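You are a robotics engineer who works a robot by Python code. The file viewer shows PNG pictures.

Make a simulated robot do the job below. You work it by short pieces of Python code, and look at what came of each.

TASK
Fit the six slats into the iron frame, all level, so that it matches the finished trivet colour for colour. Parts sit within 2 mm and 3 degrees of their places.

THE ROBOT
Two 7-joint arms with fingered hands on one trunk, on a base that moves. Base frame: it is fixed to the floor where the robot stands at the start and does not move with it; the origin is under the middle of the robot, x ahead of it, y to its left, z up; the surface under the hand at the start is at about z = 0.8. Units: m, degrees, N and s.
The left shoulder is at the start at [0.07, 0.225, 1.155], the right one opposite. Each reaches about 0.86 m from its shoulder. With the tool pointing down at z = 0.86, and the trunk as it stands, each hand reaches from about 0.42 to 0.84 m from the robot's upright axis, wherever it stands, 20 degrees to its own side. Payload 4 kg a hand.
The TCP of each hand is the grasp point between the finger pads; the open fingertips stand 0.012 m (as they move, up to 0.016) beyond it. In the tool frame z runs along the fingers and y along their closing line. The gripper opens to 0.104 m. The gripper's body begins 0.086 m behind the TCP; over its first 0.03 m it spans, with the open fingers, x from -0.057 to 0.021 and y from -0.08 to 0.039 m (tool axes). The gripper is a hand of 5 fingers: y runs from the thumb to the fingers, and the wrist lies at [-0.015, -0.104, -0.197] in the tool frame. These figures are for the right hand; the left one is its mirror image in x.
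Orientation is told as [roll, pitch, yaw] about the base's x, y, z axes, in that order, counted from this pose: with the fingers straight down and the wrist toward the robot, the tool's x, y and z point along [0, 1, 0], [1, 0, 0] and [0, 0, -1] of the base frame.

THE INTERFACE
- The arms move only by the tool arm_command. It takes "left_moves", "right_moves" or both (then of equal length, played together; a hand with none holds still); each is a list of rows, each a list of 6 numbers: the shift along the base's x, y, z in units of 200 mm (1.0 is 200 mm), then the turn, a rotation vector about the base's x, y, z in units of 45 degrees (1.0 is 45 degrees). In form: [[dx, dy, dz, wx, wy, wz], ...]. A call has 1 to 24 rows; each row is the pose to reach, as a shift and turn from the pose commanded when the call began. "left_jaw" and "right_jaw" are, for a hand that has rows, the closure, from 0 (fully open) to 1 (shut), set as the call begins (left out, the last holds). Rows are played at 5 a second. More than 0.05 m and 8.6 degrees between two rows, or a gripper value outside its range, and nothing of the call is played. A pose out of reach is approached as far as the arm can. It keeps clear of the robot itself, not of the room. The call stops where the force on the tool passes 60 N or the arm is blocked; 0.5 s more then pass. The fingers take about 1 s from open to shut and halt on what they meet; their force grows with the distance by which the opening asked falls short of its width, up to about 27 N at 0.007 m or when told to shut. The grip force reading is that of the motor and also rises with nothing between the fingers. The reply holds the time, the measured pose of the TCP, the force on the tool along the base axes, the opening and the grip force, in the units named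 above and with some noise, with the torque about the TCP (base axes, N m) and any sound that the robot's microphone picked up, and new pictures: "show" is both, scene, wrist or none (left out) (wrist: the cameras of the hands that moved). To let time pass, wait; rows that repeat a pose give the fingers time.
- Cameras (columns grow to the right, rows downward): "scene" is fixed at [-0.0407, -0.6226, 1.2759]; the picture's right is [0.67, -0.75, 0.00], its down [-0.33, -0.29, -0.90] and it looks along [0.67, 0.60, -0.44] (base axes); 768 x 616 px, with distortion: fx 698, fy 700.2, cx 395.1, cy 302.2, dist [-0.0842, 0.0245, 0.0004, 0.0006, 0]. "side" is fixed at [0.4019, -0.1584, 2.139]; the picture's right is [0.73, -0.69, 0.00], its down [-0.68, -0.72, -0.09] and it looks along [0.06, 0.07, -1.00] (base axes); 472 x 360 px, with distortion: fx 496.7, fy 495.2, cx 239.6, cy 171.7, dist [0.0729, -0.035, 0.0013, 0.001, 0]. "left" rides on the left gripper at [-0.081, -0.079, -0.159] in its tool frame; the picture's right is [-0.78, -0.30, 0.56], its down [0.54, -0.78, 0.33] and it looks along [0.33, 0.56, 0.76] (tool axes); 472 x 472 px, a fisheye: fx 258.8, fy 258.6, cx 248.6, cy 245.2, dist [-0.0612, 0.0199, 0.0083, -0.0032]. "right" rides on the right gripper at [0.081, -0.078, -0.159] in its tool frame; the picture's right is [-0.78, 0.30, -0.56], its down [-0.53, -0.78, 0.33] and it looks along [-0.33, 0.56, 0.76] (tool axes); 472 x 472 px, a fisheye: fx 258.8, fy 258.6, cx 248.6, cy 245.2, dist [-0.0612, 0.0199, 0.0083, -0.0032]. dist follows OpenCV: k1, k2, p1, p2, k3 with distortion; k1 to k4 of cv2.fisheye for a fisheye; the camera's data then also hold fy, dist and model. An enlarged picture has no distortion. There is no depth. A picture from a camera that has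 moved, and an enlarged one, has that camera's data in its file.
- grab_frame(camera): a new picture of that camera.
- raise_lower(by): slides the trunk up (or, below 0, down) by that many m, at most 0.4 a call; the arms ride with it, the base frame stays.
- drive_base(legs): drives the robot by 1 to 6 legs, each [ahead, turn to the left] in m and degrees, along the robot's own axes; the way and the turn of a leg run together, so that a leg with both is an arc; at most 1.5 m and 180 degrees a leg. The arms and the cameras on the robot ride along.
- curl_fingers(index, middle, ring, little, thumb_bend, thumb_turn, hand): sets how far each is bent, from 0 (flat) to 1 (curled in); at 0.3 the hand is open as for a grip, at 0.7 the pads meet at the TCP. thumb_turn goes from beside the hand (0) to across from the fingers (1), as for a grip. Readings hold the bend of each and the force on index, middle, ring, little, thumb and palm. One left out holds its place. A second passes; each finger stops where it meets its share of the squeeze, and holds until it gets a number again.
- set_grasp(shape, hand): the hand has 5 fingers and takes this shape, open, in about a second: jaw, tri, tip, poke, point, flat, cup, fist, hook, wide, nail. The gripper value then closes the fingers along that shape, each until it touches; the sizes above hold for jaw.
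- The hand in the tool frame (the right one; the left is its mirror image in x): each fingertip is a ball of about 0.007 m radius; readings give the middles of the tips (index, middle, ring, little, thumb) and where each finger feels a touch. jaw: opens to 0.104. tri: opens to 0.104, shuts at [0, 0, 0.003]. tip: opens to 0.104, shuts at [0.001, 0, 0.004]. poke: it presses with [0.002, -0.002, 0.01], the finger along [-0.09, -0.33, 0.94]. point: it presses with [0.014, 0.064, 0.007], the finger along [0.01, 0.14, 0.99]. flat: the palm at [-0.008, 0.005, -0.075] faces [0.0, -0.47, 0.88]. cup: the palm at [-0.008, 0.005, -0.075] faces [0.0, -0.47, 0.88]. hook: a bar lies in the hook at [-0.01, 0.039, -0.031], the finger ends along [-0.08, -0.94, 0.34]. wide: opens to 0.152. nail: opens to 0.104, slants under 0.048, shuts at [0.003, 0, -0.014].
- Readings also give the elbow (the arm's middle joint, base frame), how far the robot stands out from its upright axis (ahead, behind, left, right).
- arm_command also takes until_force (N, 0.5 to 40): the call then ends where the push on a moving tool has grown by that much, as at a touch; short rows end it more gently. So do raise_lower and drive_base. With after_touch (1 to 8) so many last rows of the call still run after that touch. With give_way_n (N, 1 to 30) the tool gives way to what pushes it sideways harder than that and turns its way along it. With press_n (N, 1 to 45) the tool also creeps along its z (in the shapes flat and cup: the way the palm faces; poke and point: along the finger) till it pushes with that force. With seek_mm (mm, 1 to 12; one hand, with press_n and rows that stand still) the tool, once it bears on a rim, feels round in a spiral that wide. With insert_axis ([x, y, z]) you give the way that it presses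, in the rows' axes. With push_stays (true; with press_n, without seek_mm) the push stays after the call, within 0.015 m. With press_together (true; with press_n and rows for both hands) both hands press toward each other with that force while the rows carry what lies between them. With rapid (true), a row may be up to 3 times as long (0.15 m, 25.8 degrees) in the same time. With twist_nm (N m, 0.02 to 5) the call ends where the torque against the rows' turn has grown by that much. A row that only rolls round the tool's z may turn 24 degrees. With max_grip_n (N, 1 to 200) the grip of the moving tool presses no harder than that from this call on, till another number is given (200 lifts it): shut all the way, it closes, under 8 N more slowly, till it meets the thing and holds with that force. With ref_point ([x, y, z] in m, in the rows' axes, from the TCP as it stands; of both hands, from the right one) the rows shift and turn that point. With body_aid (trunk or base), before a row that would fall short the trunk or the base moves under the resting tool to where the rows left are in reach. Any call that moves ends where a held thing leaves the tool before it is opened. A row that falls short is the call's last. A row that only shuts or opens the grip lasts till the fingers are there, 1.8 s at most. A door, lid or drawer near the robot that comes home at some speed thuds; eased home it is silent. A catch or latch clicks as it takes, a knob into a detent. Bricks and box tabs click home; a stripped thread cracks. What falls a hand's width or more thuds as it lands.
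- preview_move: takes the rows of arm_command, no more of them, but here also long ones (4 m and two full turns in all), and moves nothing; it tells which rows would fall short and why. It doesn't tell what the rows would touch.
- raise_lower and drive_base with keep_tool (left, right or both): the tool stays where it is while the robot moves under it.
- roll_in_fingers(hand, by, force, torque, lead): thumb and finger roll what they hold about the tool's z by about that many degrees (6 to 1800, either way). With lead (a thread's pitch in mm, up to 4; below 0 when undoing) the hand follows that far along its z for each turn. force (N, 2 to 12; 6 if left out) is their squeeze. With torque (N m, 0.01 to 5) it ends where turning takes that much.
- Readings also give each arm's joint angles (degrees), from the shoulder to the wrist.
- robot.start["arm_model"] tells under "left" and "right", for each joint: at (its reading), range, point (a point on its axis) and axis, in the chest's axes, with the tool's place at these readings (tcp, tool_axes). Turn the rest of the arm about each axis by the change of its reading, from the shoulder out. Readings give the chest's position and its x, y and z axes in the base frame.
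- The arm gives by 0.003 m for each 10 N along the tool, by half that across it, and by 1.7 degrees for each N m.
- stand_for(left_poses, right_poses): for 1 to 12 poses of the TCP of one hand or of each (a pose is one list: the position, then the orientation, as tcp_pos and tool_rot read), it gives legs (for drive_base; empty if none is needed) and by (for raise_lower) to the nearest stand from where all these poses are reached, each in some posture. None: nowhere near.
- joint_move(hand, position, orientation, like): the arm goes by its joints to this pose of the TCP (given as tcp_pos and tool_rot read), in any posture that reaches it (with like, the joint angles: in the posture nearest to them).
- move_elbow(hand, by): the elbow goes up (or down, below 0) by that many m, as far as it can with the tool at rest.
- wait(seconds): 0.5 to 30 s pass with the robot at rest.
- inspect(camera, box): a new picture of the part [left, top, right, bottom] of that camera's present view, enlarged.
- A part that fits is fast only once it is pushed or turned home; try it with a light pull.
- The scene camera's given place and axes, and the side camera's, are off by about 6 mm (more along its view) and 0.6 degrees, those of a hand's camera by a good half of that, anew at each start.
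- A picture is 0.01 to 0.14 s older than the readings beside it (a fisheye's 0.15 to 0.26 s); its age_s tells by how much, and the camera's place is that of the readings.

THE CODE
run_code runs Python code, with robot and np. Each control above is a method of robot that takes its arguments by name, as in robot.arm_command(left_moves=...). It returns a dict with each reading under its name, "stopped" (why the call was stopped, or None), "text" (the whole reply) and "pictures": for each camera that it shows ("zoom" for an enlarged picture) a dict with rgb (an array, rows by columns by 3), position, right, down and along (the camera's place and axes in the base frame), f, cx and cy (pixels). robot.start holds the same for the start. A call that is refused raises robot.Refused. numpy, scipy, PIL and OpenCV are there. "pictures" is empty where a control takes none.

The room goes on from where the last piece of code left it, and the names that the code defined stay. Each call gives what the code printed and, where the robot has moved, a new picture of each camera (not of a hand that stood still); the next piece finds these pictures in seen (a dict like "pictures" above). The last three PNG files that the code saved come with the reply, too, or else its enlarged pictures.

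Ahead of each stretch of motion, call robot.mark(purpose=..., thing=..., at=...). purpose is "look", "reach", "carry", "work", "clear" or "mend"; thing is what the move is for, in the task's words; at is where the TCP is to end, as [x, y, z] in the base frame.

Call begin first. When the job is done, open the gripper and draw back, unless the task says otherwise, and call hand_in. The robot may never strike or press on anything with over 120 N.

Request:
begin()

```text
The code runs in /workdir/runs/start0.
t: 0.0
left_tcp_pos: [0.5954, 0.1323, 1.1175]
left_tool_rot: [0.0, 0.0, 0.0]
left_ft_force: [0.8, -1.0, 0.2]
left_torque: [0.01, 0.01, -0.03]
left_finger_gap: 0.1038
left_gripper_force: 0.0
left_shape: jaw
left_bend: [0.3, 0.3, 0.3, 0.3, 0.3, 0.97]
left_finger forces: [0.0, 0.1, 0.0, 0.0, 0.1, 0.0]
left_fingertips: [[-0.0055, 0.0577, 0.0029], [0.0115, 0.0585, 0.0045], [0.0283, 0.0606, -0.0007], [0.043, 0.057, -0.019], [0.0003, -0.0593, 0.0022]]
left_joint angles: [73.8, 18.8, -34.8, 96.2, 37.7, -115.2, 39.3]
left_elbow: [0.3753, 0.3198, 1.083]
right_tcp_pos: [0.4673, -0.2549, 1.1155]
right_tool_rot: [0.1, 0.0, 0.1]
right_ft_force: [-0.2, -1.0, -0.4]
right_torque: [0.01, -0.03, 0.0]
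right_finger_gap: 0.1035
right_gripper_force: 0.0
right_shape: jaw
right_bend: [0.3, 0.3, 0.3, 0.3, 0.3, 0.97]
right_finger forces: [0.0, 0.0, 0.0, 0.0, 0.0, 0.0]
right_fingertips: [[0.0057, 0.0574, 0.003], [-0.0109, 0.0585, 0.0041], [-0.0282, 0.0588, -0.0002], [-0.0428, 0.0566, -0.0195], [-0.0003, -0.0591, 0.0019]]
right_joint angles: [-10.2, 132.5, 25.3, 124.0, 99.6, -50.9, 56.9]
right_elbow: [0.1288, -0.4621, 1.3772]
trunk travel left (down, up): [-0.65, 0.29]
robot x, y, heading: [-0.0, -0.0007, -0.1]
stands out: [0.672, 0.27, 0.395, 0.543]
chest position: [0.002, -0.0001, 1.1549]
chest axes: [[1.0, 0.0, -0.0002], [0.0, 1.0, 0.0001], [0.0002, -0.0001, 1.0]]
at 0 s; pictures: scene, right, left, side
```

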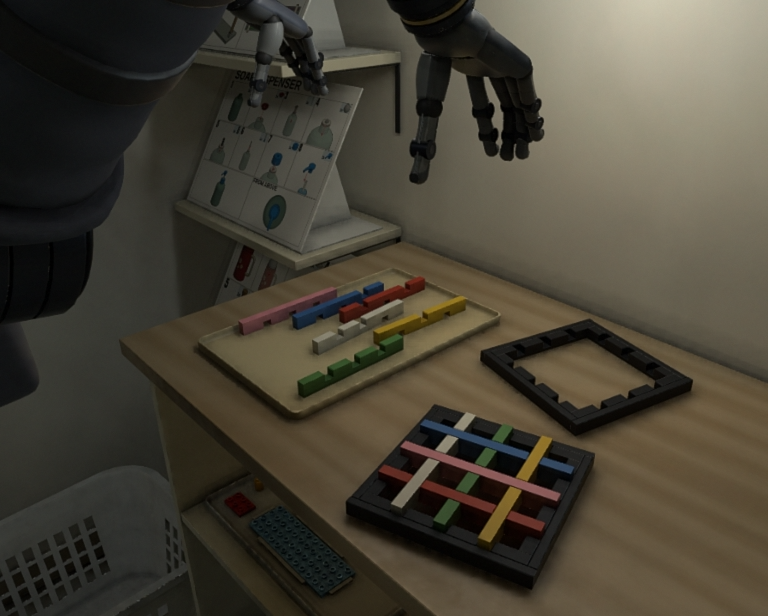

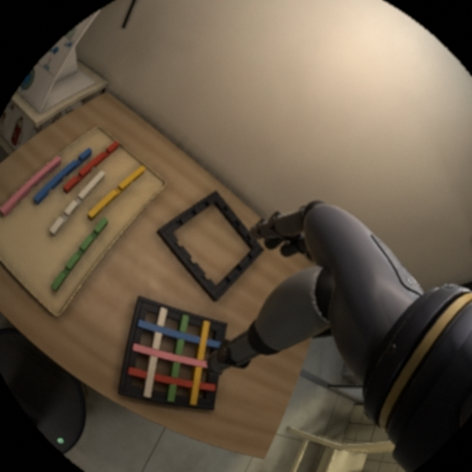

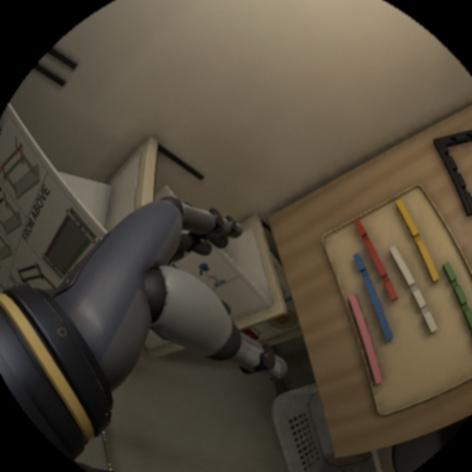

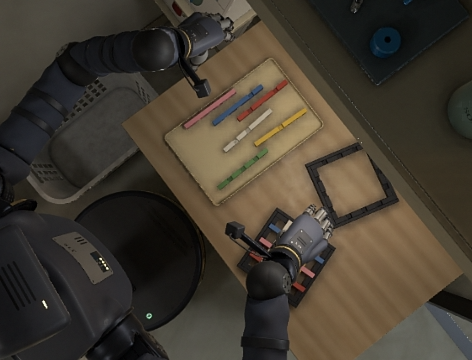

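```python
import cv2, json
from PIL import Image
print(robot.start.keys())
print({k:(v if k!='rgb' else v.shape) for k,v in robot.start['pictures']['scene'].items()})
Z={}
def zoom(cam,box,name):
    r=robot.inspect(camera=cam,box=box)
    p=r['pictures']['zoom']; Z[name]=p
    Image.fromarray(p['rgb']).save(name+'.png')
    print(name,{k:(v if k!='rgb' else v.shape) for k,v in p.items()})
    return p
zoom('scene',[225,255,485,405],'tray')
zoom('scene',[335,395,605,600],'model')
zoom('scene',[470,305,705,445],'frame')
```

```text
dict_keys(['stopped', 'text', 't', 'left_tcp_pos', 'left_tool_rot', 'left_ft_force', 'left_torque', 'left_finger_gap', 'left_gripper_force', 'left_shape', 'left_bend', 'left_finger forces', 'left_fingertips', 'left_joint angles', 'left_elbow', 'right_tcp_pos', 'right_tool_rot', 'right_ft_force', 'right_torque', 'right_finger_gap', 'right_gripper_force', 'right_shape', 'right_bend', 'right_finger forces', 'right_fingertips', 'right_joint angles', 'right_elbow', 'trunk travel left (down, up)', 'robot x, y, heading', 'stands out', 'chest position', 'chest axes', 'pictures', 'arm_model'])
{'position': array([-0.0407, -0.6226,  1.2759]), 'right': array([ 0.6655, -0.7464,  0.    ]), 'down': array([-0.3287, -0.2931, -0.8978]), 'along': array([ 0.6701,  0.5975, -0.4404]), 'f': 698.0, 'cx': 395.1, 'cy': 302.2, 'fy': 700.2, 'dist': array([-0.0842,  0.0245,  0.0004,  0.0006,  0.    ]), 'model': 'radial', 'age_s': 0.042, 'rgb': (616, 768, 3)}
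tray {'position': array([-0.0407, -0.6226,  1.2759]), 'right': array([ 0.6655, -0.7464,  0.    ]), 'down': array([-0.3287, -0.2931, -0.8978]), 'along': array([ 0.6701,  0.5975, -0.4404]), 'f': 2050.8, 'cx': 503.2, 'cy': 225.1, 'age_s': 0.042, 'rgb': (614, 768, 3)}
model {'position': array([-0.0407, -0.6226,  1.2759]), 'right': array([ 0.6655, -0.7464,  0.    ]), 'down': array([-0.3287, -0.2931, -0.8978]), 'along': array([ 0.6701,  0.5975, -0.4404]), 'f': 1946.6, 'cx': 170.2, 'cy': -245.0, 'age_s': 0.042, 'rgb': (614, 768, 3)}
frame {'position': array([-0.0407, -0.6226,  1.2759]), 'right': array([ 0.6655, -0.7464,  0.    ]), 'down': array([-0.3287, -0.2931, -0.8978]), 'along': array([ 0.6701,  0.5975, -0.4404]), 'f': 2227.2, 'cx': -239.4, 'cy': 71.4, 'age_s': 0.042, 'rgb': (614, 768, 3)}
at 0 s; pictures: tray.png, model.png, frame.png
```

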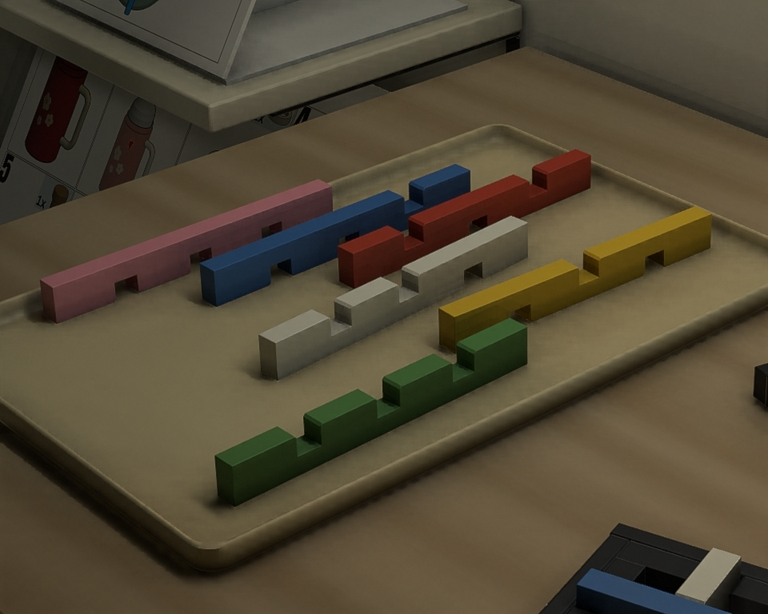

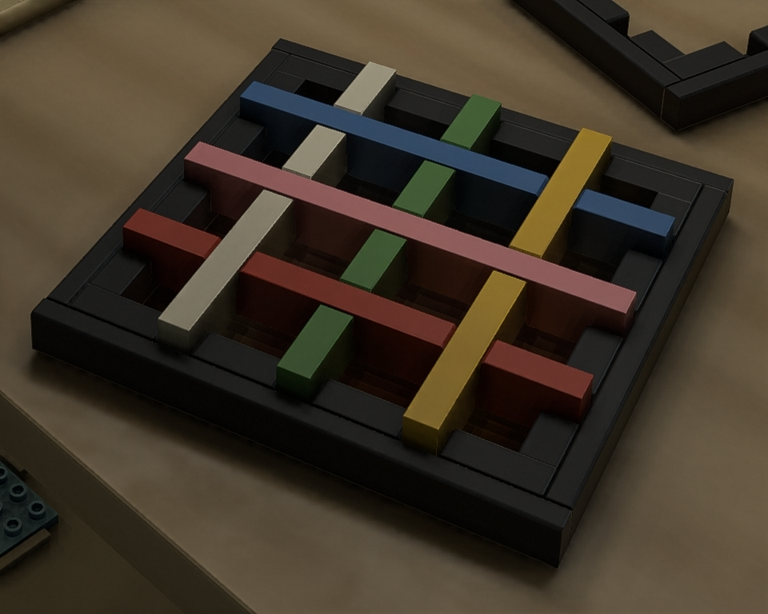

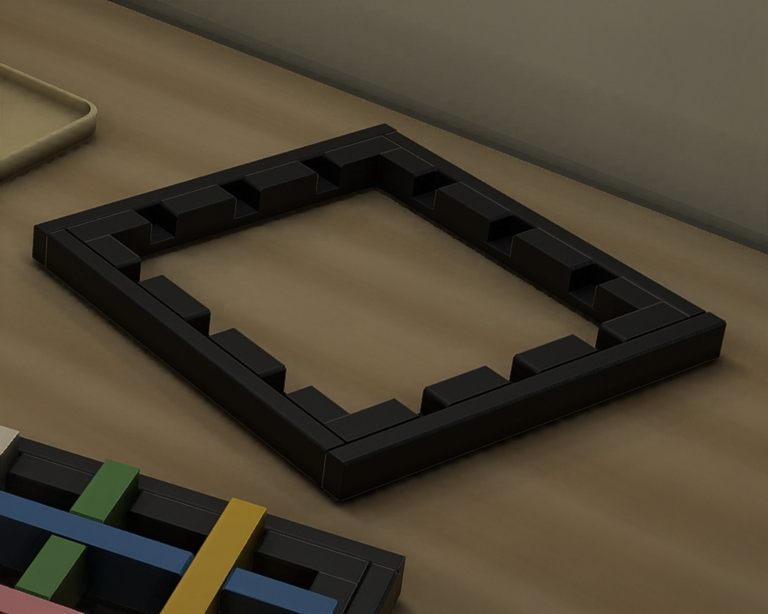

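```python
def gam(img,g=0.55):
    return (255*(img/255.0)**g).astype(np.uint8)
def zoom(cam,box,name,g=0.6,save=True):
    r=robot.inspect(camera=cam,box=box)
    p=r['pictures']['zoom']; Z[name]=p
    if save: Image.fromarray(gam(p['rgb'],g)).save(name+'.png')
    print(name,{k:(v if k!='rgb' else v.shape) for k,v in p.items()})
    return p
zoom('side',[170,70,320,205],'s_tray')
zoom('side',[295,130,410,235],'s_frame')
zoom('right',[145,180,275,310],'r_frame')
print(robot.start['arm_model'])
```

```text
s_tray {'position': array([ 0.4019, -0.1584,  2.139 ]), 'right': array([ 0.7273, -0.6863,  0.    ]), 'down': array([-0.6834, -0.7243, -0.0918]), 'along': array([ 0.063 ,  0.0667, -0.9958]), 'f': 1312.0, 'cx': 221.7, 'cy': 268.8, 'age_s': 0.037, 'rgb': (357, 472, 3)}
s_frame {'position': array([ 0.4019, -0.1584,  2.139 ]), 'right': array([ 0.7273, -0.6863,  0.    ]), 'down': array([-0.6834, -0.7243, -0.0918]), 'along': array([ 0.063 ,  0.0667, -0.9958]), 'f': 1688.3, 'cx': -145.0, 'cy': 142.0, 'age_s': 0.037, 'rgb': (357, 472, 3)}
r_frame {'position': array([ 0.3907, -0.1734,  1.2733]), 'right': array([ 0.2979, -0.7762,  0.5557]), 'down': array([-0.7766, -0.5355, -0.3317]), 'along': array([ 0.5551, -0.3328, -0.7623]), 'f': 854.6, 'cx': 378.8, 'cy': 236.5, 'age_s': 0.243, 'rgb': (472, 472, 3)}
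{'left': {'at': [73.79, 18.78, -34.84, 96.23, 37.73, -115.17, 39.29], 'range': [[-66.0, 170.0], [-23.0, 147.0], [-147.0, 147.0], [2.0, 144.0], [-164.0, 164.0], [-115.0, 115.0], [-172.0, 172.0]], 'point': [[0.0698, 0.1551, 0.0001], [0.0698, 0.2251, 0.0001], [0.1598, 0.257, -0.0261], [0.3779, 0.3205, -0.0724], [0.4271, 0.2689, -0.0005], [0.4913, 0.1482, 0.1599], [0.5244, 0.1482, 0.116]], 'axis': [[0.0, -1.0, 0.0001], [0.279, 0.0001, 0.9603], [-0.9091, -0.322, 0.2642], [0.0944, -0.777, -0.6223], [-0.3046, 0.5726, -0.7611], [-0.5054, -0.7745, -0.3804], [-0.6012, -0.0002, 0.7991]], 'slides': [False, False, False, False, False, False, False], 'tcp': [0.5956, 0.1332, -0.0374], 'tool_axes': [[-0.0009, 1.0, -0.0004], [1.0, 0.0009, -0.0008], [-0.0008, -0.0004, -1.0]]}, 'right': {'at': [-10.22, 132.51, 25.28, 123.95, 99.62, -50.94, 56.91], 'range': [[-66.0, 170.0], [-23.0, 147.0], [-147.0, 147.0], [2.0, 144.0], [-164.0, 164.0], [-115.0, 115.0], [-172.0, 172.0]], 'point': [[0.0698, -0.1549, 0.0001], [0.0698, -0.2249, 0.0001], [0.0816, -0.2979, 0.0659], [0.1282, -0.4624, 0.2226], [0.2119, -0.4068, 0.2107], [0.3632, -0.2696, 0.1586], [0.3963, -0.2695, 0.1147]], 'axis': [[0.0, -1.0, 0.0001], [-0.9842, 0.0, 0.1772], [0.1197, -0.7371, 0.6651], [-0.3022, 0.611, 0.7317], [0.7175, 0.6511, -0.2473], [0.6692, -0.546, 0.504], [0.6021, 0.0009, -0.7984]], 'slides': [False, False, False, False, False, False, False], 'tcp': [0.4677, -0.2544, -0.0386], 'tool_axes': [[-0.0005, 1.0, 0.0007], [1.0, 0.0005, 0.0004], [0.0004, 0.0007, -1.0]]}}
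at 0 s; pictures: s_tray.png, s_frame.png, r_frame.png
```

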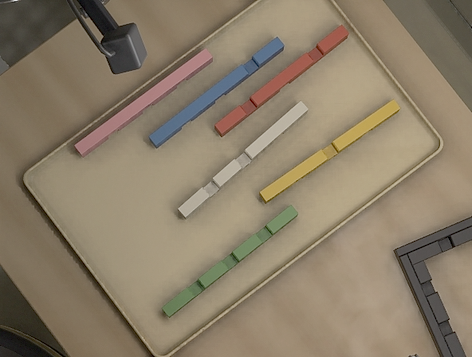

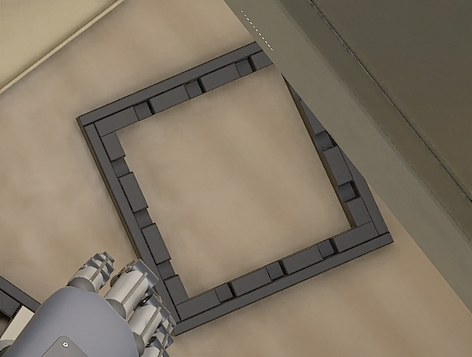

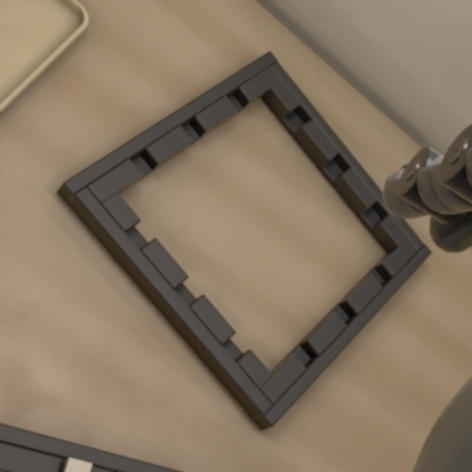

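```python
def ray(p,u,v):
    if 'model' in p and p.get('dist') is not None:
        K=np.array([[p['f'],0,p['cx']],[0,p['fy'],p['cy']],[0,0,1.]])
        pt=np.array([[[u,v]]],float)
        if 'fish' in p['model']:
            x,y=cv2.fisheye.undistortPoints(pt,K,np.array(p['dist'],float))[0,0]
        else:
            x,y=cv2.undistortPoints(pt,K,np.array(p['dist'],float))[0,0]
    else:
        x=(u-p['cx'])/p['f']; y=(v-p['cy'])/p['f']
    d=x*p['right']+y*p['down']+p['along']
    return p['position'],d/np.linalg.norm(d)
def onz(p,u,v,z):
    o,d=ray(p,u,v); return o+d*(z-o[2])/d[2]
def tri(obs):
    A=np.zeros((3,3));b=np.zeros(3);R=[ray(*o) for o in obs]
    for o,d in R:
        M=np.eye(3)-np.outer(d,d);A+=M;b+=M@o
    X=np.linalg.solve(A,b)
    return X,[round(float(np.linalg.norm(np.cross(X-o,d)))*1000,1) for o,d in R]
np.set_printoptions(precision=4,suppress=True,linewidth=160)
print(tri([(Z['frame'],33,226),(Z['s_frame'],78,117),(Z['r_frame'],64,183)]))
print(tri([(Z['frame'],726,320),(Z['s_frame'],392,241),(Z['r_frame'],430,251)]))
print(tri([(Z['frame'],343,463),(Z['r_frame'],270,421)]))
print(tri([(Z['frame'],386,124),(Z['r_frame'],270,52)]))
print(tri([(Z['tray'],224,462),(Z['s_tray'],166,309)]))
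print(tri([(Z['tray'],518,323),(Z['s_tray'],294,208)]))
print(tri([(Z['tray'],47,283),(Z['s_tray'],78,149)]))
print(tri([(Z['tray'],326,183),(Z['s_tray'],209,53)]))
zoom('left',[330,185,472,400],'l_tray')
zoom('right',[0,130,170,310],'r_tray')
zoom('right',[110,285,240,415],'r_model')
```

```text
(array([ 0.6278, -0.1777,  0.8158]), [1.0, 1.9, 2.6])
(array([ 0.739 , -0.416 ,  0.8168]), [2.8, 1.8, 1.1])
(array([ 0.5684, -0.3511,  0.8128]), [0.3, 0.3])
(array([ 0.8009, -0.2446,  0.8179]), [0.6, 0.6])
(array([ 0.4167, -0.0608,  0.8164]), [0.1, 0.1])
(array([ 0.5817, -0.0758,  0.8192]), [0.7, 0.7])
(array([0.4632, 0.1198, 0.8182]), [0.1, 0.1])
(array([0.6288, 0.1002, 0.8195]), [0.5, 0.5])
l_tray {'position': array([0.5181, 0.0521, 1.2765]), 'right': array([-0.296 , -0.777 , -0.5555]), 'down': array([-0.7783,  0.5334, -0.3314]), 'along': array([ 0.5538,  0.3343, -0.7626]), 'f': 327.6, 'cx': -77.2, 'cy': 113.2, 'age_s': 0.164, 'rgb': (472, 472, 3)}
r_tray {'position': array([ 0.3907, -0.1734,  1.2733]), 'right': array([ 0.2979, -0.7762,  0.5557]), 'down': array([-0.7766, -0.5355, -0.3317]), 'along': array([ 0.5551, -0.3328, -0.7623]), 'f': 322.4, 'cx': 573.8, 'cy': 301.0, 'age_s': 0.243, 'rgb': (472, 472, 3)}
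r_model {'position': array([ 0.3907, -0.1734,  1.2733]), 'right': array([ 0.2979, -0.7762,  0.5557]), 'down': array([-0.7766, -0.5355, -0.3317]), 'along': array([ 0.5551, -0.3328, -0.7623]), 'f': 609.8, 'cx': 477.0, 'cy': -95.1, 'age_s': 0.243, 'rgb': (472, 472, 3)}
at 0 s; pictures: l_tray.png, r_tray.png, r_model.png
```

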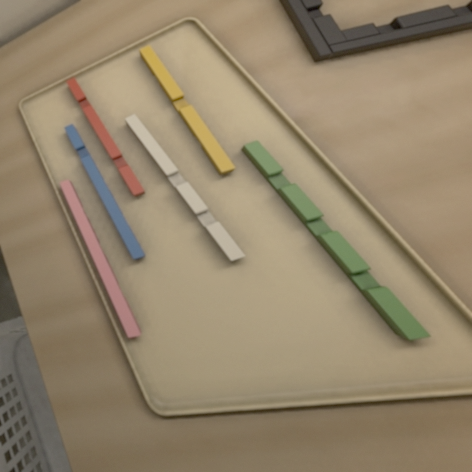

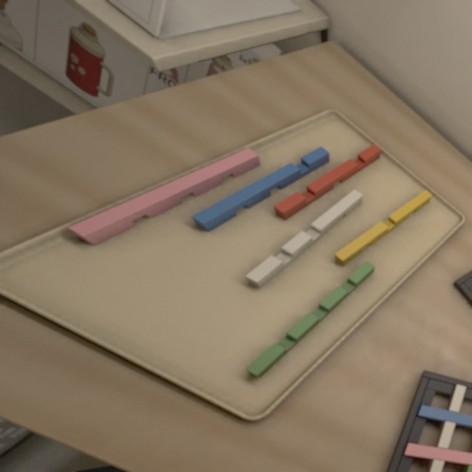

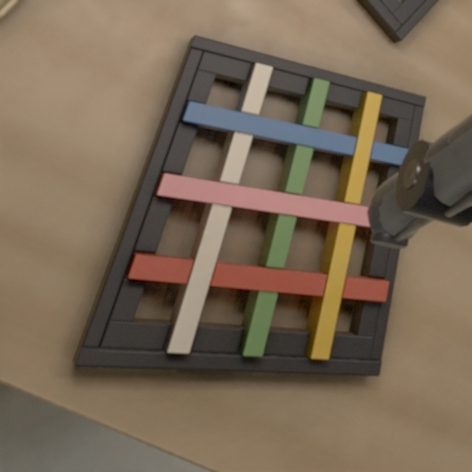

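```python
zoom('scene',[475,310,603,412],'f1',0.45)
zoom('scene',[572,310,700,412],'f2',0.45)
zoom('scene',[520,345,648,447],'f3',0.45)
```

```text
f1 {'position': array([-0.0407, -0.6226,  1.2759]), 'right': array([ 0.6655, -0.7464,  0.    ]), 'down': array([-0.3287, -0.2931, -0.8978]), 'along': array([ 0.6701,  0.5975, -0.4404]), 'f': 4132.8, 'cx': -473.6, 'cy': -42.8, 'age_s': 0.042, 'rgb': (614, 768, 3)}
f2 {'position': array([-0.0407, -0.6226,  1.2759]), 'right': array([ 0.6655, -0.7464,  0.    ]), 'down': array([-0.3287, -0.2931, -0.8978]), 'along': array([ 0.6701,  0.5975, -0.4404]), 'f': 4055.0, 'cx': -1033.1, 'cy': -38.7, 'age_s': 0.042, 'rgb': (614, 768, 3)}
f3 {'position': array([-0.0407, -0.6226,  1.2759]), 'right': array([ 0.6655, -0.7464,  0.    ]), 'down': array([-0.3287, -0.2931, -0.8978]), 'along': array([ 0.6701,  0.5975, -0.4404]), 'f': 4089.5, 'cx': -733.9, 'cy': -246.7, 'age_s': 0.042, 'rgb': (614, 768, 3)}
at 0 s; pictures: f1.png, f2.png, f3.png
```

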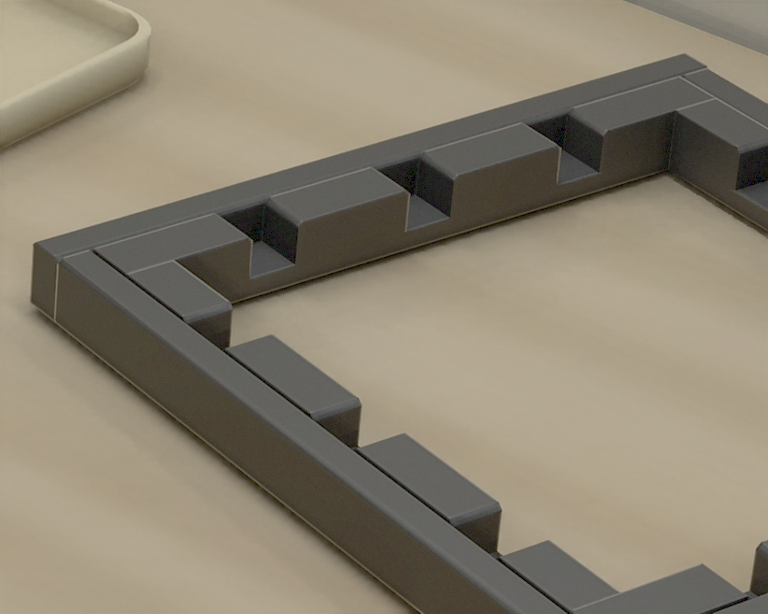

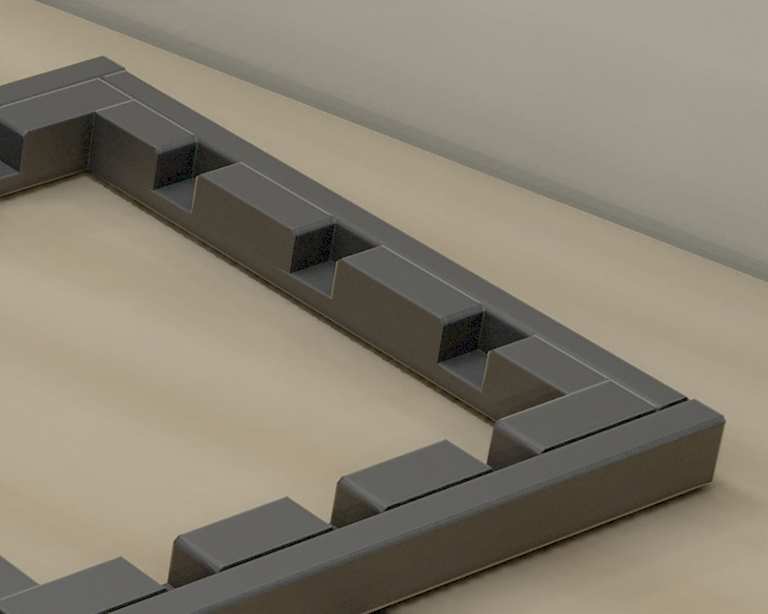

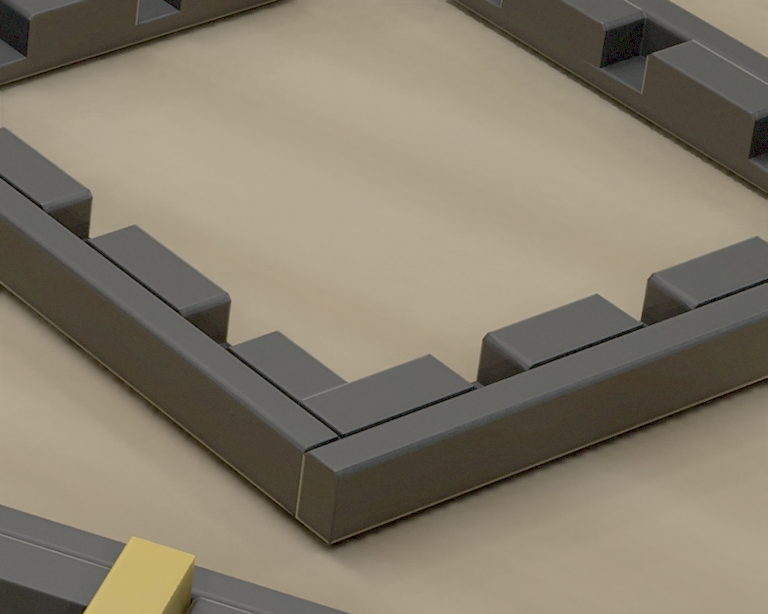

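```python
zoom('scene',[288,305,416,407],'t1',0.55)
zoom('scene',[345,262,473,364],'t2',0.55)
zoom('scene',[232,262,360,364],'t3',0.55)
```

```text
t1 {'position': array([-0.0407, -0.6226,  1.2759]), 'right': array([ 0.6655, -0.7464,  0.    ]), 'down': array([-0.3287, -0.2931, -0.8978]), 'along': array([ 0.6701,  0.5975, -0.4404]), 'f': 4171.5, 'cx': 642.6, 'cy': -14.5, 'age_s': 0.042, 'rgb': (614, 768, 3)}
t2 {'position': array([-0.0407, -0.6226,  1.2759]), 'right': array([ 0.6655, -0.7464,  0.    ]), 'down': array([-0.3287, -0.2931, -0.8978]), 'along': array([ 0.6701,  0.5975, -0.4404]), 'f': 4182.7, 'cx': 300.5, 'cy': 242.5, 'age_s': 0.042, 'rgb': (614, 768, 3)}
t3 {'position': array([-0.0407, -0.6226,  1.2759]), 'right': array([ 0.6655, -0.7464,  0.    ]), 'down': array([-0.3287, -0.2931, -0.8978]), 'along': array([ 0.6701,  0.5975, -0.4404]), 'f': 4160.4, 'cx': 977.3, 'cy': 242.6, 'age_s': 0.042, 'rgb': (614, 768, 3)}
at 0 s; pictures: t1.png, t2.png, t3.png
```

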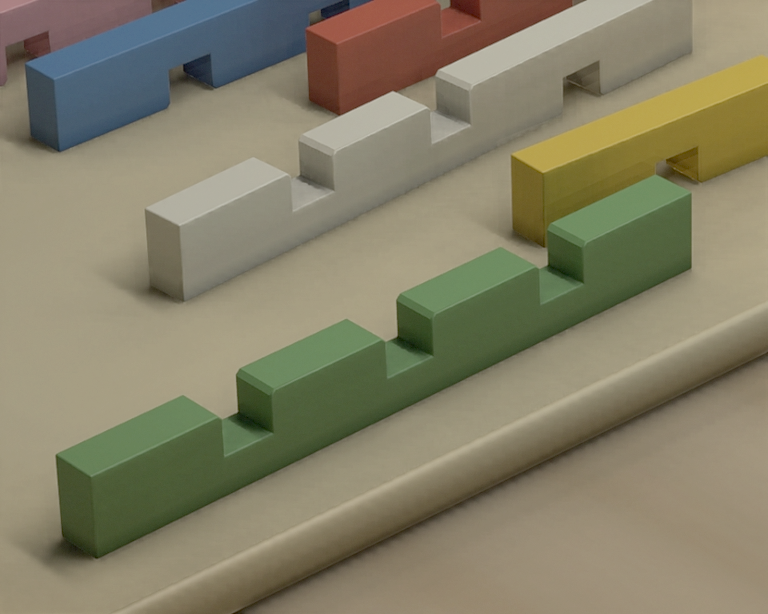

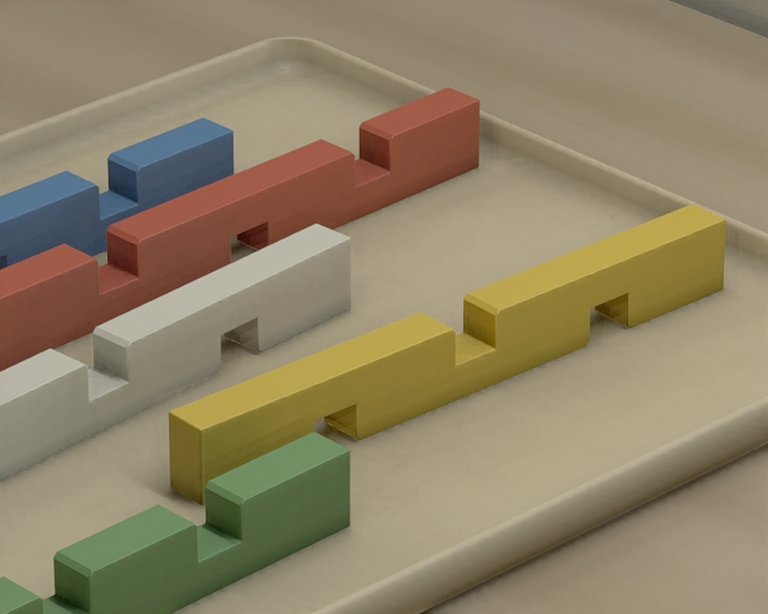

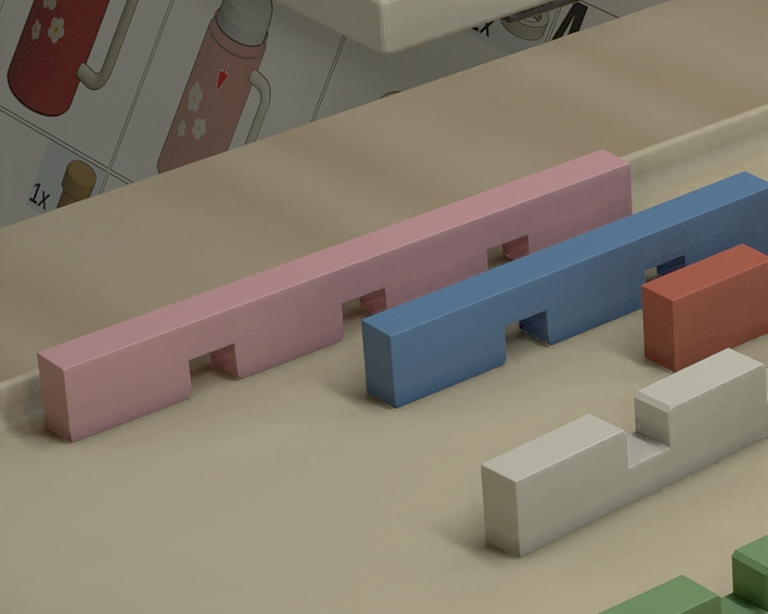

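```python
zoom('scene',[340,445,468,547],'m1',0.45)
zoom('scene',[450,485,578,587],'m2',0.45)
zoom('scene',[475,415,603,517],'m3',0.45)
```

```text
m1 {'position': array([-0.0407, -0.6226,  1.2759]), 'right': array([ 0.6655, -0.7464,  0.    ]), 'down': array([-0.3287, -0.2931, -0.8978]), 'along': array([ 0.6701,  0.5975, -0.4404]), 'f': 4132.8, 'cx': 331.0, 'cy': -845.9, 'age_s': 0.042, 'rgb': (614, 768, 3)}
m2 {'position': array([-0.0407, -0.6226,  1.2759]), 'right': array([ 0.6655, -0.7464,  0.    ]), 'down': array([-0.3287, -0.2931, -0.8978]), 'along': array([ 0.6701,  0.5975, -0.4404]), 'f': 4052.3, 'cx': -317.1, 'cy': -1064.3, 'age_s': 0.042, 'rgb': (614, 768, 3)}
m3 {'position': array([-0.0407, -0.6226,  1.2759]), 'right': array([ 0.6655, -0.7464,  0.    ]), 'down': array([-0.3287, -0.2931, -0.8978]), 'along': array([ 0.6701,  0.5975, -0.4404]), 'f': 4100.2, 'cx': -470.9, 'cy': -662.3, 'age_s': 0.042, 'rgb': (614, 768, 3)}
at 0 s; pictures: m1.png, m2.png, m3.png
```

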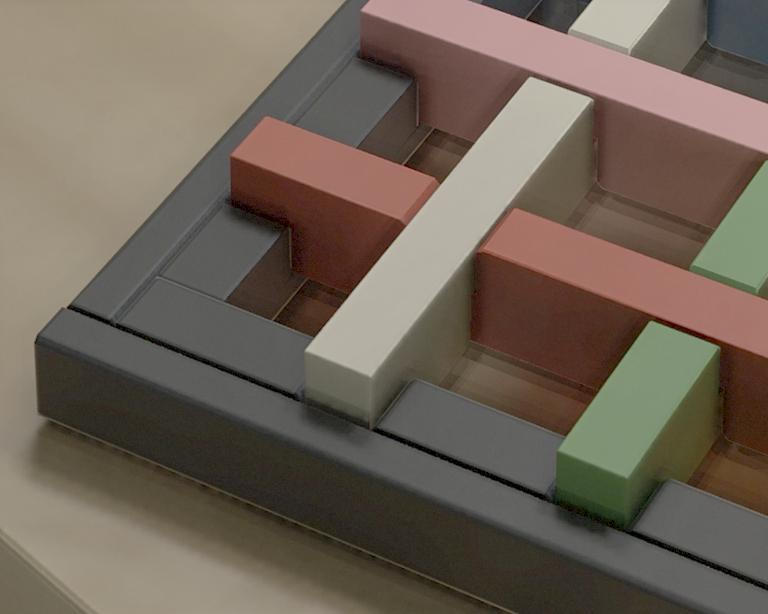

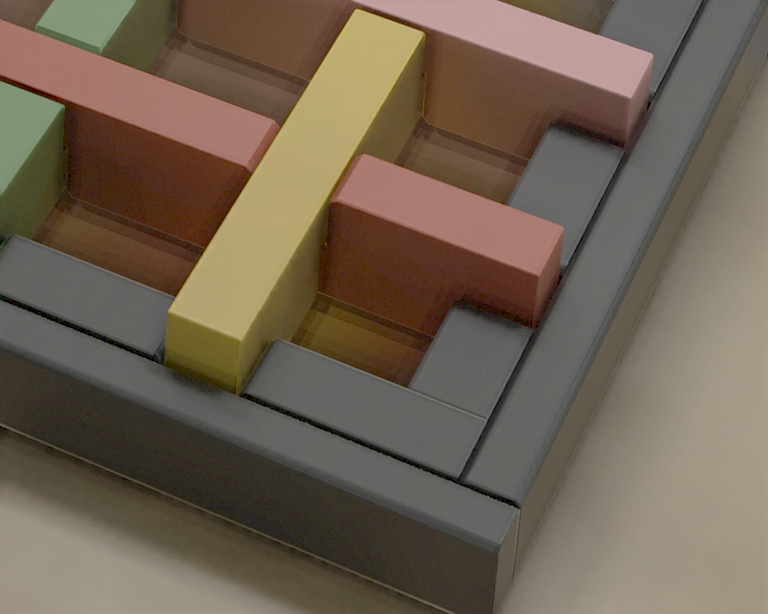

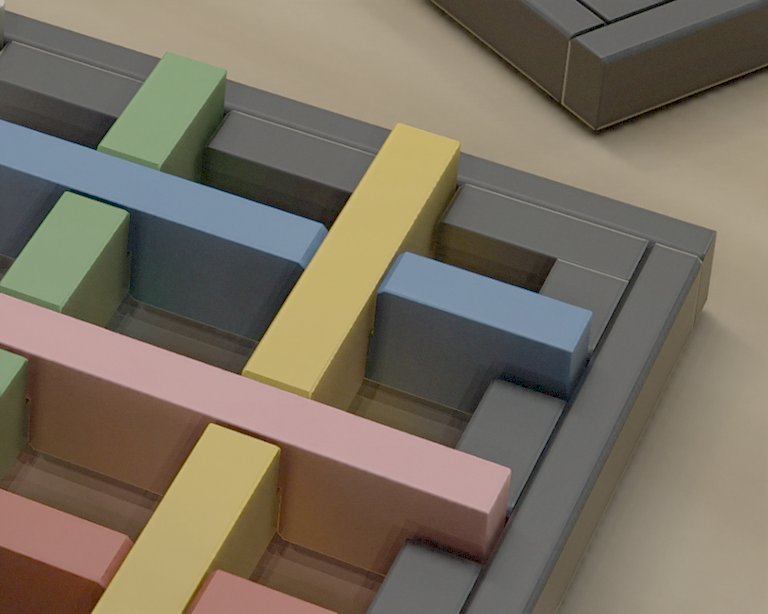

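```python
from scipy.optimize import least_squares
from scipy.spatial.transform import Rotation as Ro
def Rz(a):
    a=np.radians(a);return np.array([[np.cos(a),-np.sin(a),0],[np.sin(a),np.cos(a),0],[0,0,1]])
def camR(p):
    R=np.array([p['right'],p['down'],p['along']]).T
    U,_,Vt=np.linalg.svd(R);return U@Vt
def proj(p,X,d=None):
    R=camR(p);o=np.array(p['position'])
    if d is not None:
        o=o+R@d[:3];R=R@Ro.from_rotvec(d[3:]).as_matrix()
    Y=(np.atleast_2d(X)-o)@R
    return np.stack([p['f']*Y[:,0]/Y[:,2]+p['cx'],p['f']*Y[:,1]/Y[:,2]+p['cy']],1)
# slat corner picks: (pic,u,v, end(-1/1), side(-1/1), top(1)/bottom(0))
SP={'green':[('t1',57,456,-1,1,1),('t1',90,474,-1,-1,1),('t1',62,541,-1,1,0),('t1',96,558,-1,-1,0),('t1',657,175,1,1,1),('t1',691,194,1,-1,1),('t1',691,268,1,-1,0),('s_tray',166,309,-1,0,1),('s_tray',294,208,1,0,1),('l_tray',251,142,1,0,1),('l_tray',419,337,-1,0,1)],
'white':[('t1',146,208,-1,1,1),('t1',180,225,-1,-1,1),('t1',150,287,-1,1,0),('t1',184,301,-1,-1,0),('t2',317,223,1,1,1),('t2',350,237,1,-1,1),('t2',350,309,1,-1,0),('l_tray',131,116,1,0,1),('l_tray',238,259,-1,0,1)],
'yellow':[('t2',169,412,-1,1,1),('t2',201,429,-1,-1,1),('t2',172,491,-1,1,0),('t2',693,204,1,1,1),('t2',725,220,1,-1,1),('t2',723,290,1,-1,0),('l_tray',146,47,1,0,1),('l_tray',229,171,-1,0,1)],
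'red':[('t2',449,88,1,1,1),('t2',479,100,1,-1,1),('t2',478,167,1,-1,0),('t3',642,286,-1,1,1),('t3',672,301,-1,-1,1),('t3',646,358,-1,1,0),('l_tray',72,78,1,0,1),('l_tray',140,194,-1,0,1)],
'blue':[('t2',204,118,1,1,1),('t2',233,131,1,-1,1),('t3',362,319,-1,1,1),('t3',390,334,-1,-1,1),('t3',368,394,-1,1,0),('t3',396,408,-1,-1,0),('l_tray',69,126,1,0,1),('l_tray',140,258,-1,0,1)],
'pink':[('t3',37,353,-1,1,1),('t3',63,368,-1,-1,1),('t3',46,428,-1,1,0),('t3',71,442,-1,-1,0),('t3',603,149,1,1,1),('t3',630,162,1,-1,1),('s_tray',78,149,-1,0,1),('s_tray',209,53,1,0,1),('l_tray',65,181,1,0,1),('l_tray',134,336,-1,0,1)]}
names=list(SP)
camof=lambda n:{'s_':'side','l_':'left','r_':'right'}.get(n[:2],'scene')
cams=['scene','side','left','right']
def unpack(x):
    D=dict(zip(['L','W','H','P','N','S','Hf','I','Hs','Ws','zt','z0'],x[:12]))
    D['fr']=x[12:15];D['sl']={n:x[15+3*i:18+3*i] for i,n in enumerate(names)}
    D['cam']={c:x[33+6*i:39+6*i] for i,c in enumerate(cams)}
    return D
def res(x):
    D=unpack(x);r=[]
    def add(pic,u,v,X,w=1):
        r.extend((proj(Z[pic],X,D['cam'][camof(pic)])[0]-[u,v])*w)
    for n in names:
        s=D['sl'][n];T=lambda q:Rz(s[2])@np.array(q)+[s[0],s[1],D['zt']]
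        for pic,u,v,e,sd,t in SP[n]: add(pic,u,v,T([e*D['L']/2,sd*D['W']/2,t*D['H']]))
        if n=='green':
            for k,(a,b) in zip([-1,0,1],[((224,457),(272,431)),((387,378),(433,354)),((540,304),(583,281))]):
                add('t1',*a,T([k*D['P']-D['N']/2,-D['W']/2,D['H']/2]));add('t1',*b,T([k*D['P']+D['N']/2,-D['W']/2,D['H']/2]))
    f=D['fr'];T=lambda q:Rz(f[2])@np.array(q)+[f[0],f[1],D['z0']]
    S=D['S']/2;I=D['I']/2;Hf=D['Hf']
    for pic,u,v,q in [('f1',33,241,[-S,S,Hf]),('f1',31,304,[-S,S,0]),('f1',686,52,[S,S,Hf]),('f1',669,173,[I,I,0]),('f1',673,111,[I,I,Hf]),('f2',726,418,[S,-S,Hf]),('f2',712,481,[S,-S,0]),('f2',87,172,[I,I,0]),('f2',93,113,[I,I,Hf]),('f3',331,544,[-S,-S,0]),('f3',336,472,[-S,-S,Hf]),('f1',174,261,[-I,I,Hf]),
        ('s_frame',78,117,[-S,S,Hf]),('s_frame',392,241,[S,-S,Hf]),('s_frame',116,131,[-I,I,Hf]),('s_frame',188,298,[-I,-I,Hf]),('r_frame',64,183,[-S,S,Hf]),('r_frame',430,251,[S,-S,Hf]),('r_frame',270,421,[-S,-S,Hf]),('r_frame',270,52,[S,S,Hf])]:
        add(pic,u,v,T(q))
    for k,(a,b) in zip([-1,0,1],[((251,277),(295,264)),((406,231),(450,217)),((558,184),(600,171))]):
        add('f1',*a,T([k*D['P']-D['Ws']/2,I,D['Hs']]));add('f1',*b,T([k*D['P']+D['Ws']/2,I,D['Hs']]))
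    for k,(a,b) in zip([1,0,-1],[((154,189),(191,212)),((290,272),(331,297)),((438,361),(482,388))]):
        add('f2',*a,T([I,k*D['P']+D['Ws']/2,D['Hs']]));add('f2',*b,T([I,k*D['P']-D['Ws']/2,D['Hs']]))
    for c in cams:
        k=1 if c in('scene','side') else .55
        r.extend(D['cam'][c][:3]/(0.004*k));r.extend(D['cam'][c][3:]/(np.radians(.4)*k))
    return np.array(r)
x0=np.r_[.166,.011,.02,.042,.012,.185,.016,.14,.006,.012,.80,.80,.684,-.297,-20.6,.5,-.07,-5,.55,0,-5,.62,-.04,-5,.62,.05,-5,.58,.07,-5,.55,.11,-5,np.zeros(24)]
o=least_squares(res,x0,loss='soft_l1',x_scale='jac');D=unpack(o.x)
for k,v in D.items():print(k,v)
print(np.round(o.fun,1))
for nm,(u,v) in {'back edge1':(402,243),'back edge2':(760,385),'front corner':(121,342),'front':(430,610)}.items(): print(nm,onz(robot.start['pictures']['scene'],u,v,0.8))
```

```text
L 0.16688601914665435
W 0.011111642984953147
H 0.019769783164480925
P 0.04380157656186938
N 0.012970140055108414
S 0.1865129060091732
Hf 0.01608758876414988
I 0.14296566278345837
Hs 0.005846324668657278
Ws 0.012396382876786885
zt 0.8036847397855805
z0 0.801613718002359
fr [  0.6818  -0.297  -20.4375]
sl {'green': array([ 0.4981, -0.0708, -4.7882]), 'white': array([ 0.5794, -0.0045, -1.7868]), 'yellow': array([ 0.6491, -0.0589, -8.4476]), 'red': array([ 0.6646,  0.028 , -4.6849]), 'blue': array([ 0.6084,  0.0651, -5.2051]), 'pink': array([ 0.5472,  0.1085, -6.4503])}
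cam {'scene': array([ 0.0007,  0.0003,  0.0062,  0.0028, -0.    ,  0.0092]), 'side': array([ 0.0002,  0.0004, -0.0015, -0.0001,  0.0005,  0.004 ]), 'left': array([ 0.0008,  0.0004,  0.0043, -0.0025, -0.001 , -0.001 ]), 'right': array([ 0.0015,  0.0006, -0.0127, -0.0013, -0.0006,  0.0002])}
[-0.7 -1.3 -0.1  2.2  1.1 -3.3  0.4  1.7 -0.3 -0.4  0.2 -2.4  0.5  0.6 -0.2  2.6  0.7  0.5  0.3  1.5  0.   0.4 -0.5 -1.6  0.8  0.7 -0.6 -1.  -0.2  0.7 -0.4
 -0.7  0.2  1.3 -0.   0.1 -1.1 -0.4  1.3 -1.7  0.   1.2 -0.1  0.9 -0.1  0.1  0.1 -0.2 -0.4  1.1  0.4 -0.8  0.8  0.3 -0.5  1.  -0.3 -2.6  0.5  0.4  0.3 -1.1
 -0.6  0.2 -0.5  1.1  0.5 -0.3 -0.2 -0.2  0.  -0.1  0.2  0.9  0.3 -0.1 -0.1 -0.4 -0.2  0.3 -0.7  1.9  0.2 -0.8  0.3 -0.4  0.  -0.8  0.1  0.7 -0.3  1.   0.1
 -1.  -0.4  0.7 -0.  -0.3 -0.5 -1.2  0.5 -0.7 -0.8  0.4  0.4 -1.7 -0.   0.8  0.1  0.5 -0.6  0.7  0.3 -0.2  0.3 -1.3 -0.3  0.1  0.6 -0.9  1.1  0.3 -0.2  0.4
 -3.4  0.8 -0.9 -1.2  2.9  0.2  0.  -1.3  0.   1.3  0.1 -0.2  1.8 -0.6 -2.  -0.5  2.2  1.1 -0.2 -0.1 -0.3 -0.7 -0.   0.1 -1.9 -0.3  0.5  0.5  0.3 -1.3 -0.3
  1.   1.   2.4 -1.1 -1.  -0.7  0.4  0.4 -0.3  1.3 -1.2  0.6 -0.3  0.2  0.  -0.2  0.4 -0.7 -0.1  0.  -0.2  0.1  0.  -0.3 -0.3 -0.4  0.7 -0.4  0.4  0.2  0.1
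  1.6  0.4 -0.   1.3  0.   0.1 -0.4 -0.   0.1  0.6  0.4  0.2  1.9 -0.7 -0.3 -0.3  0.7  0.3 -5.8 -0.3 -0.2  0.1]
back edge1 [0.8793 0.1804 0.8   ]
back edge2 [ 0.8143 -0.4812  0.8   ]
front corner [0.3328 0.2264 0.8   ]
front [ 0.2744 -0.38    0.8   ]
at 0 s; pictures: none, as the robot has not moved
```

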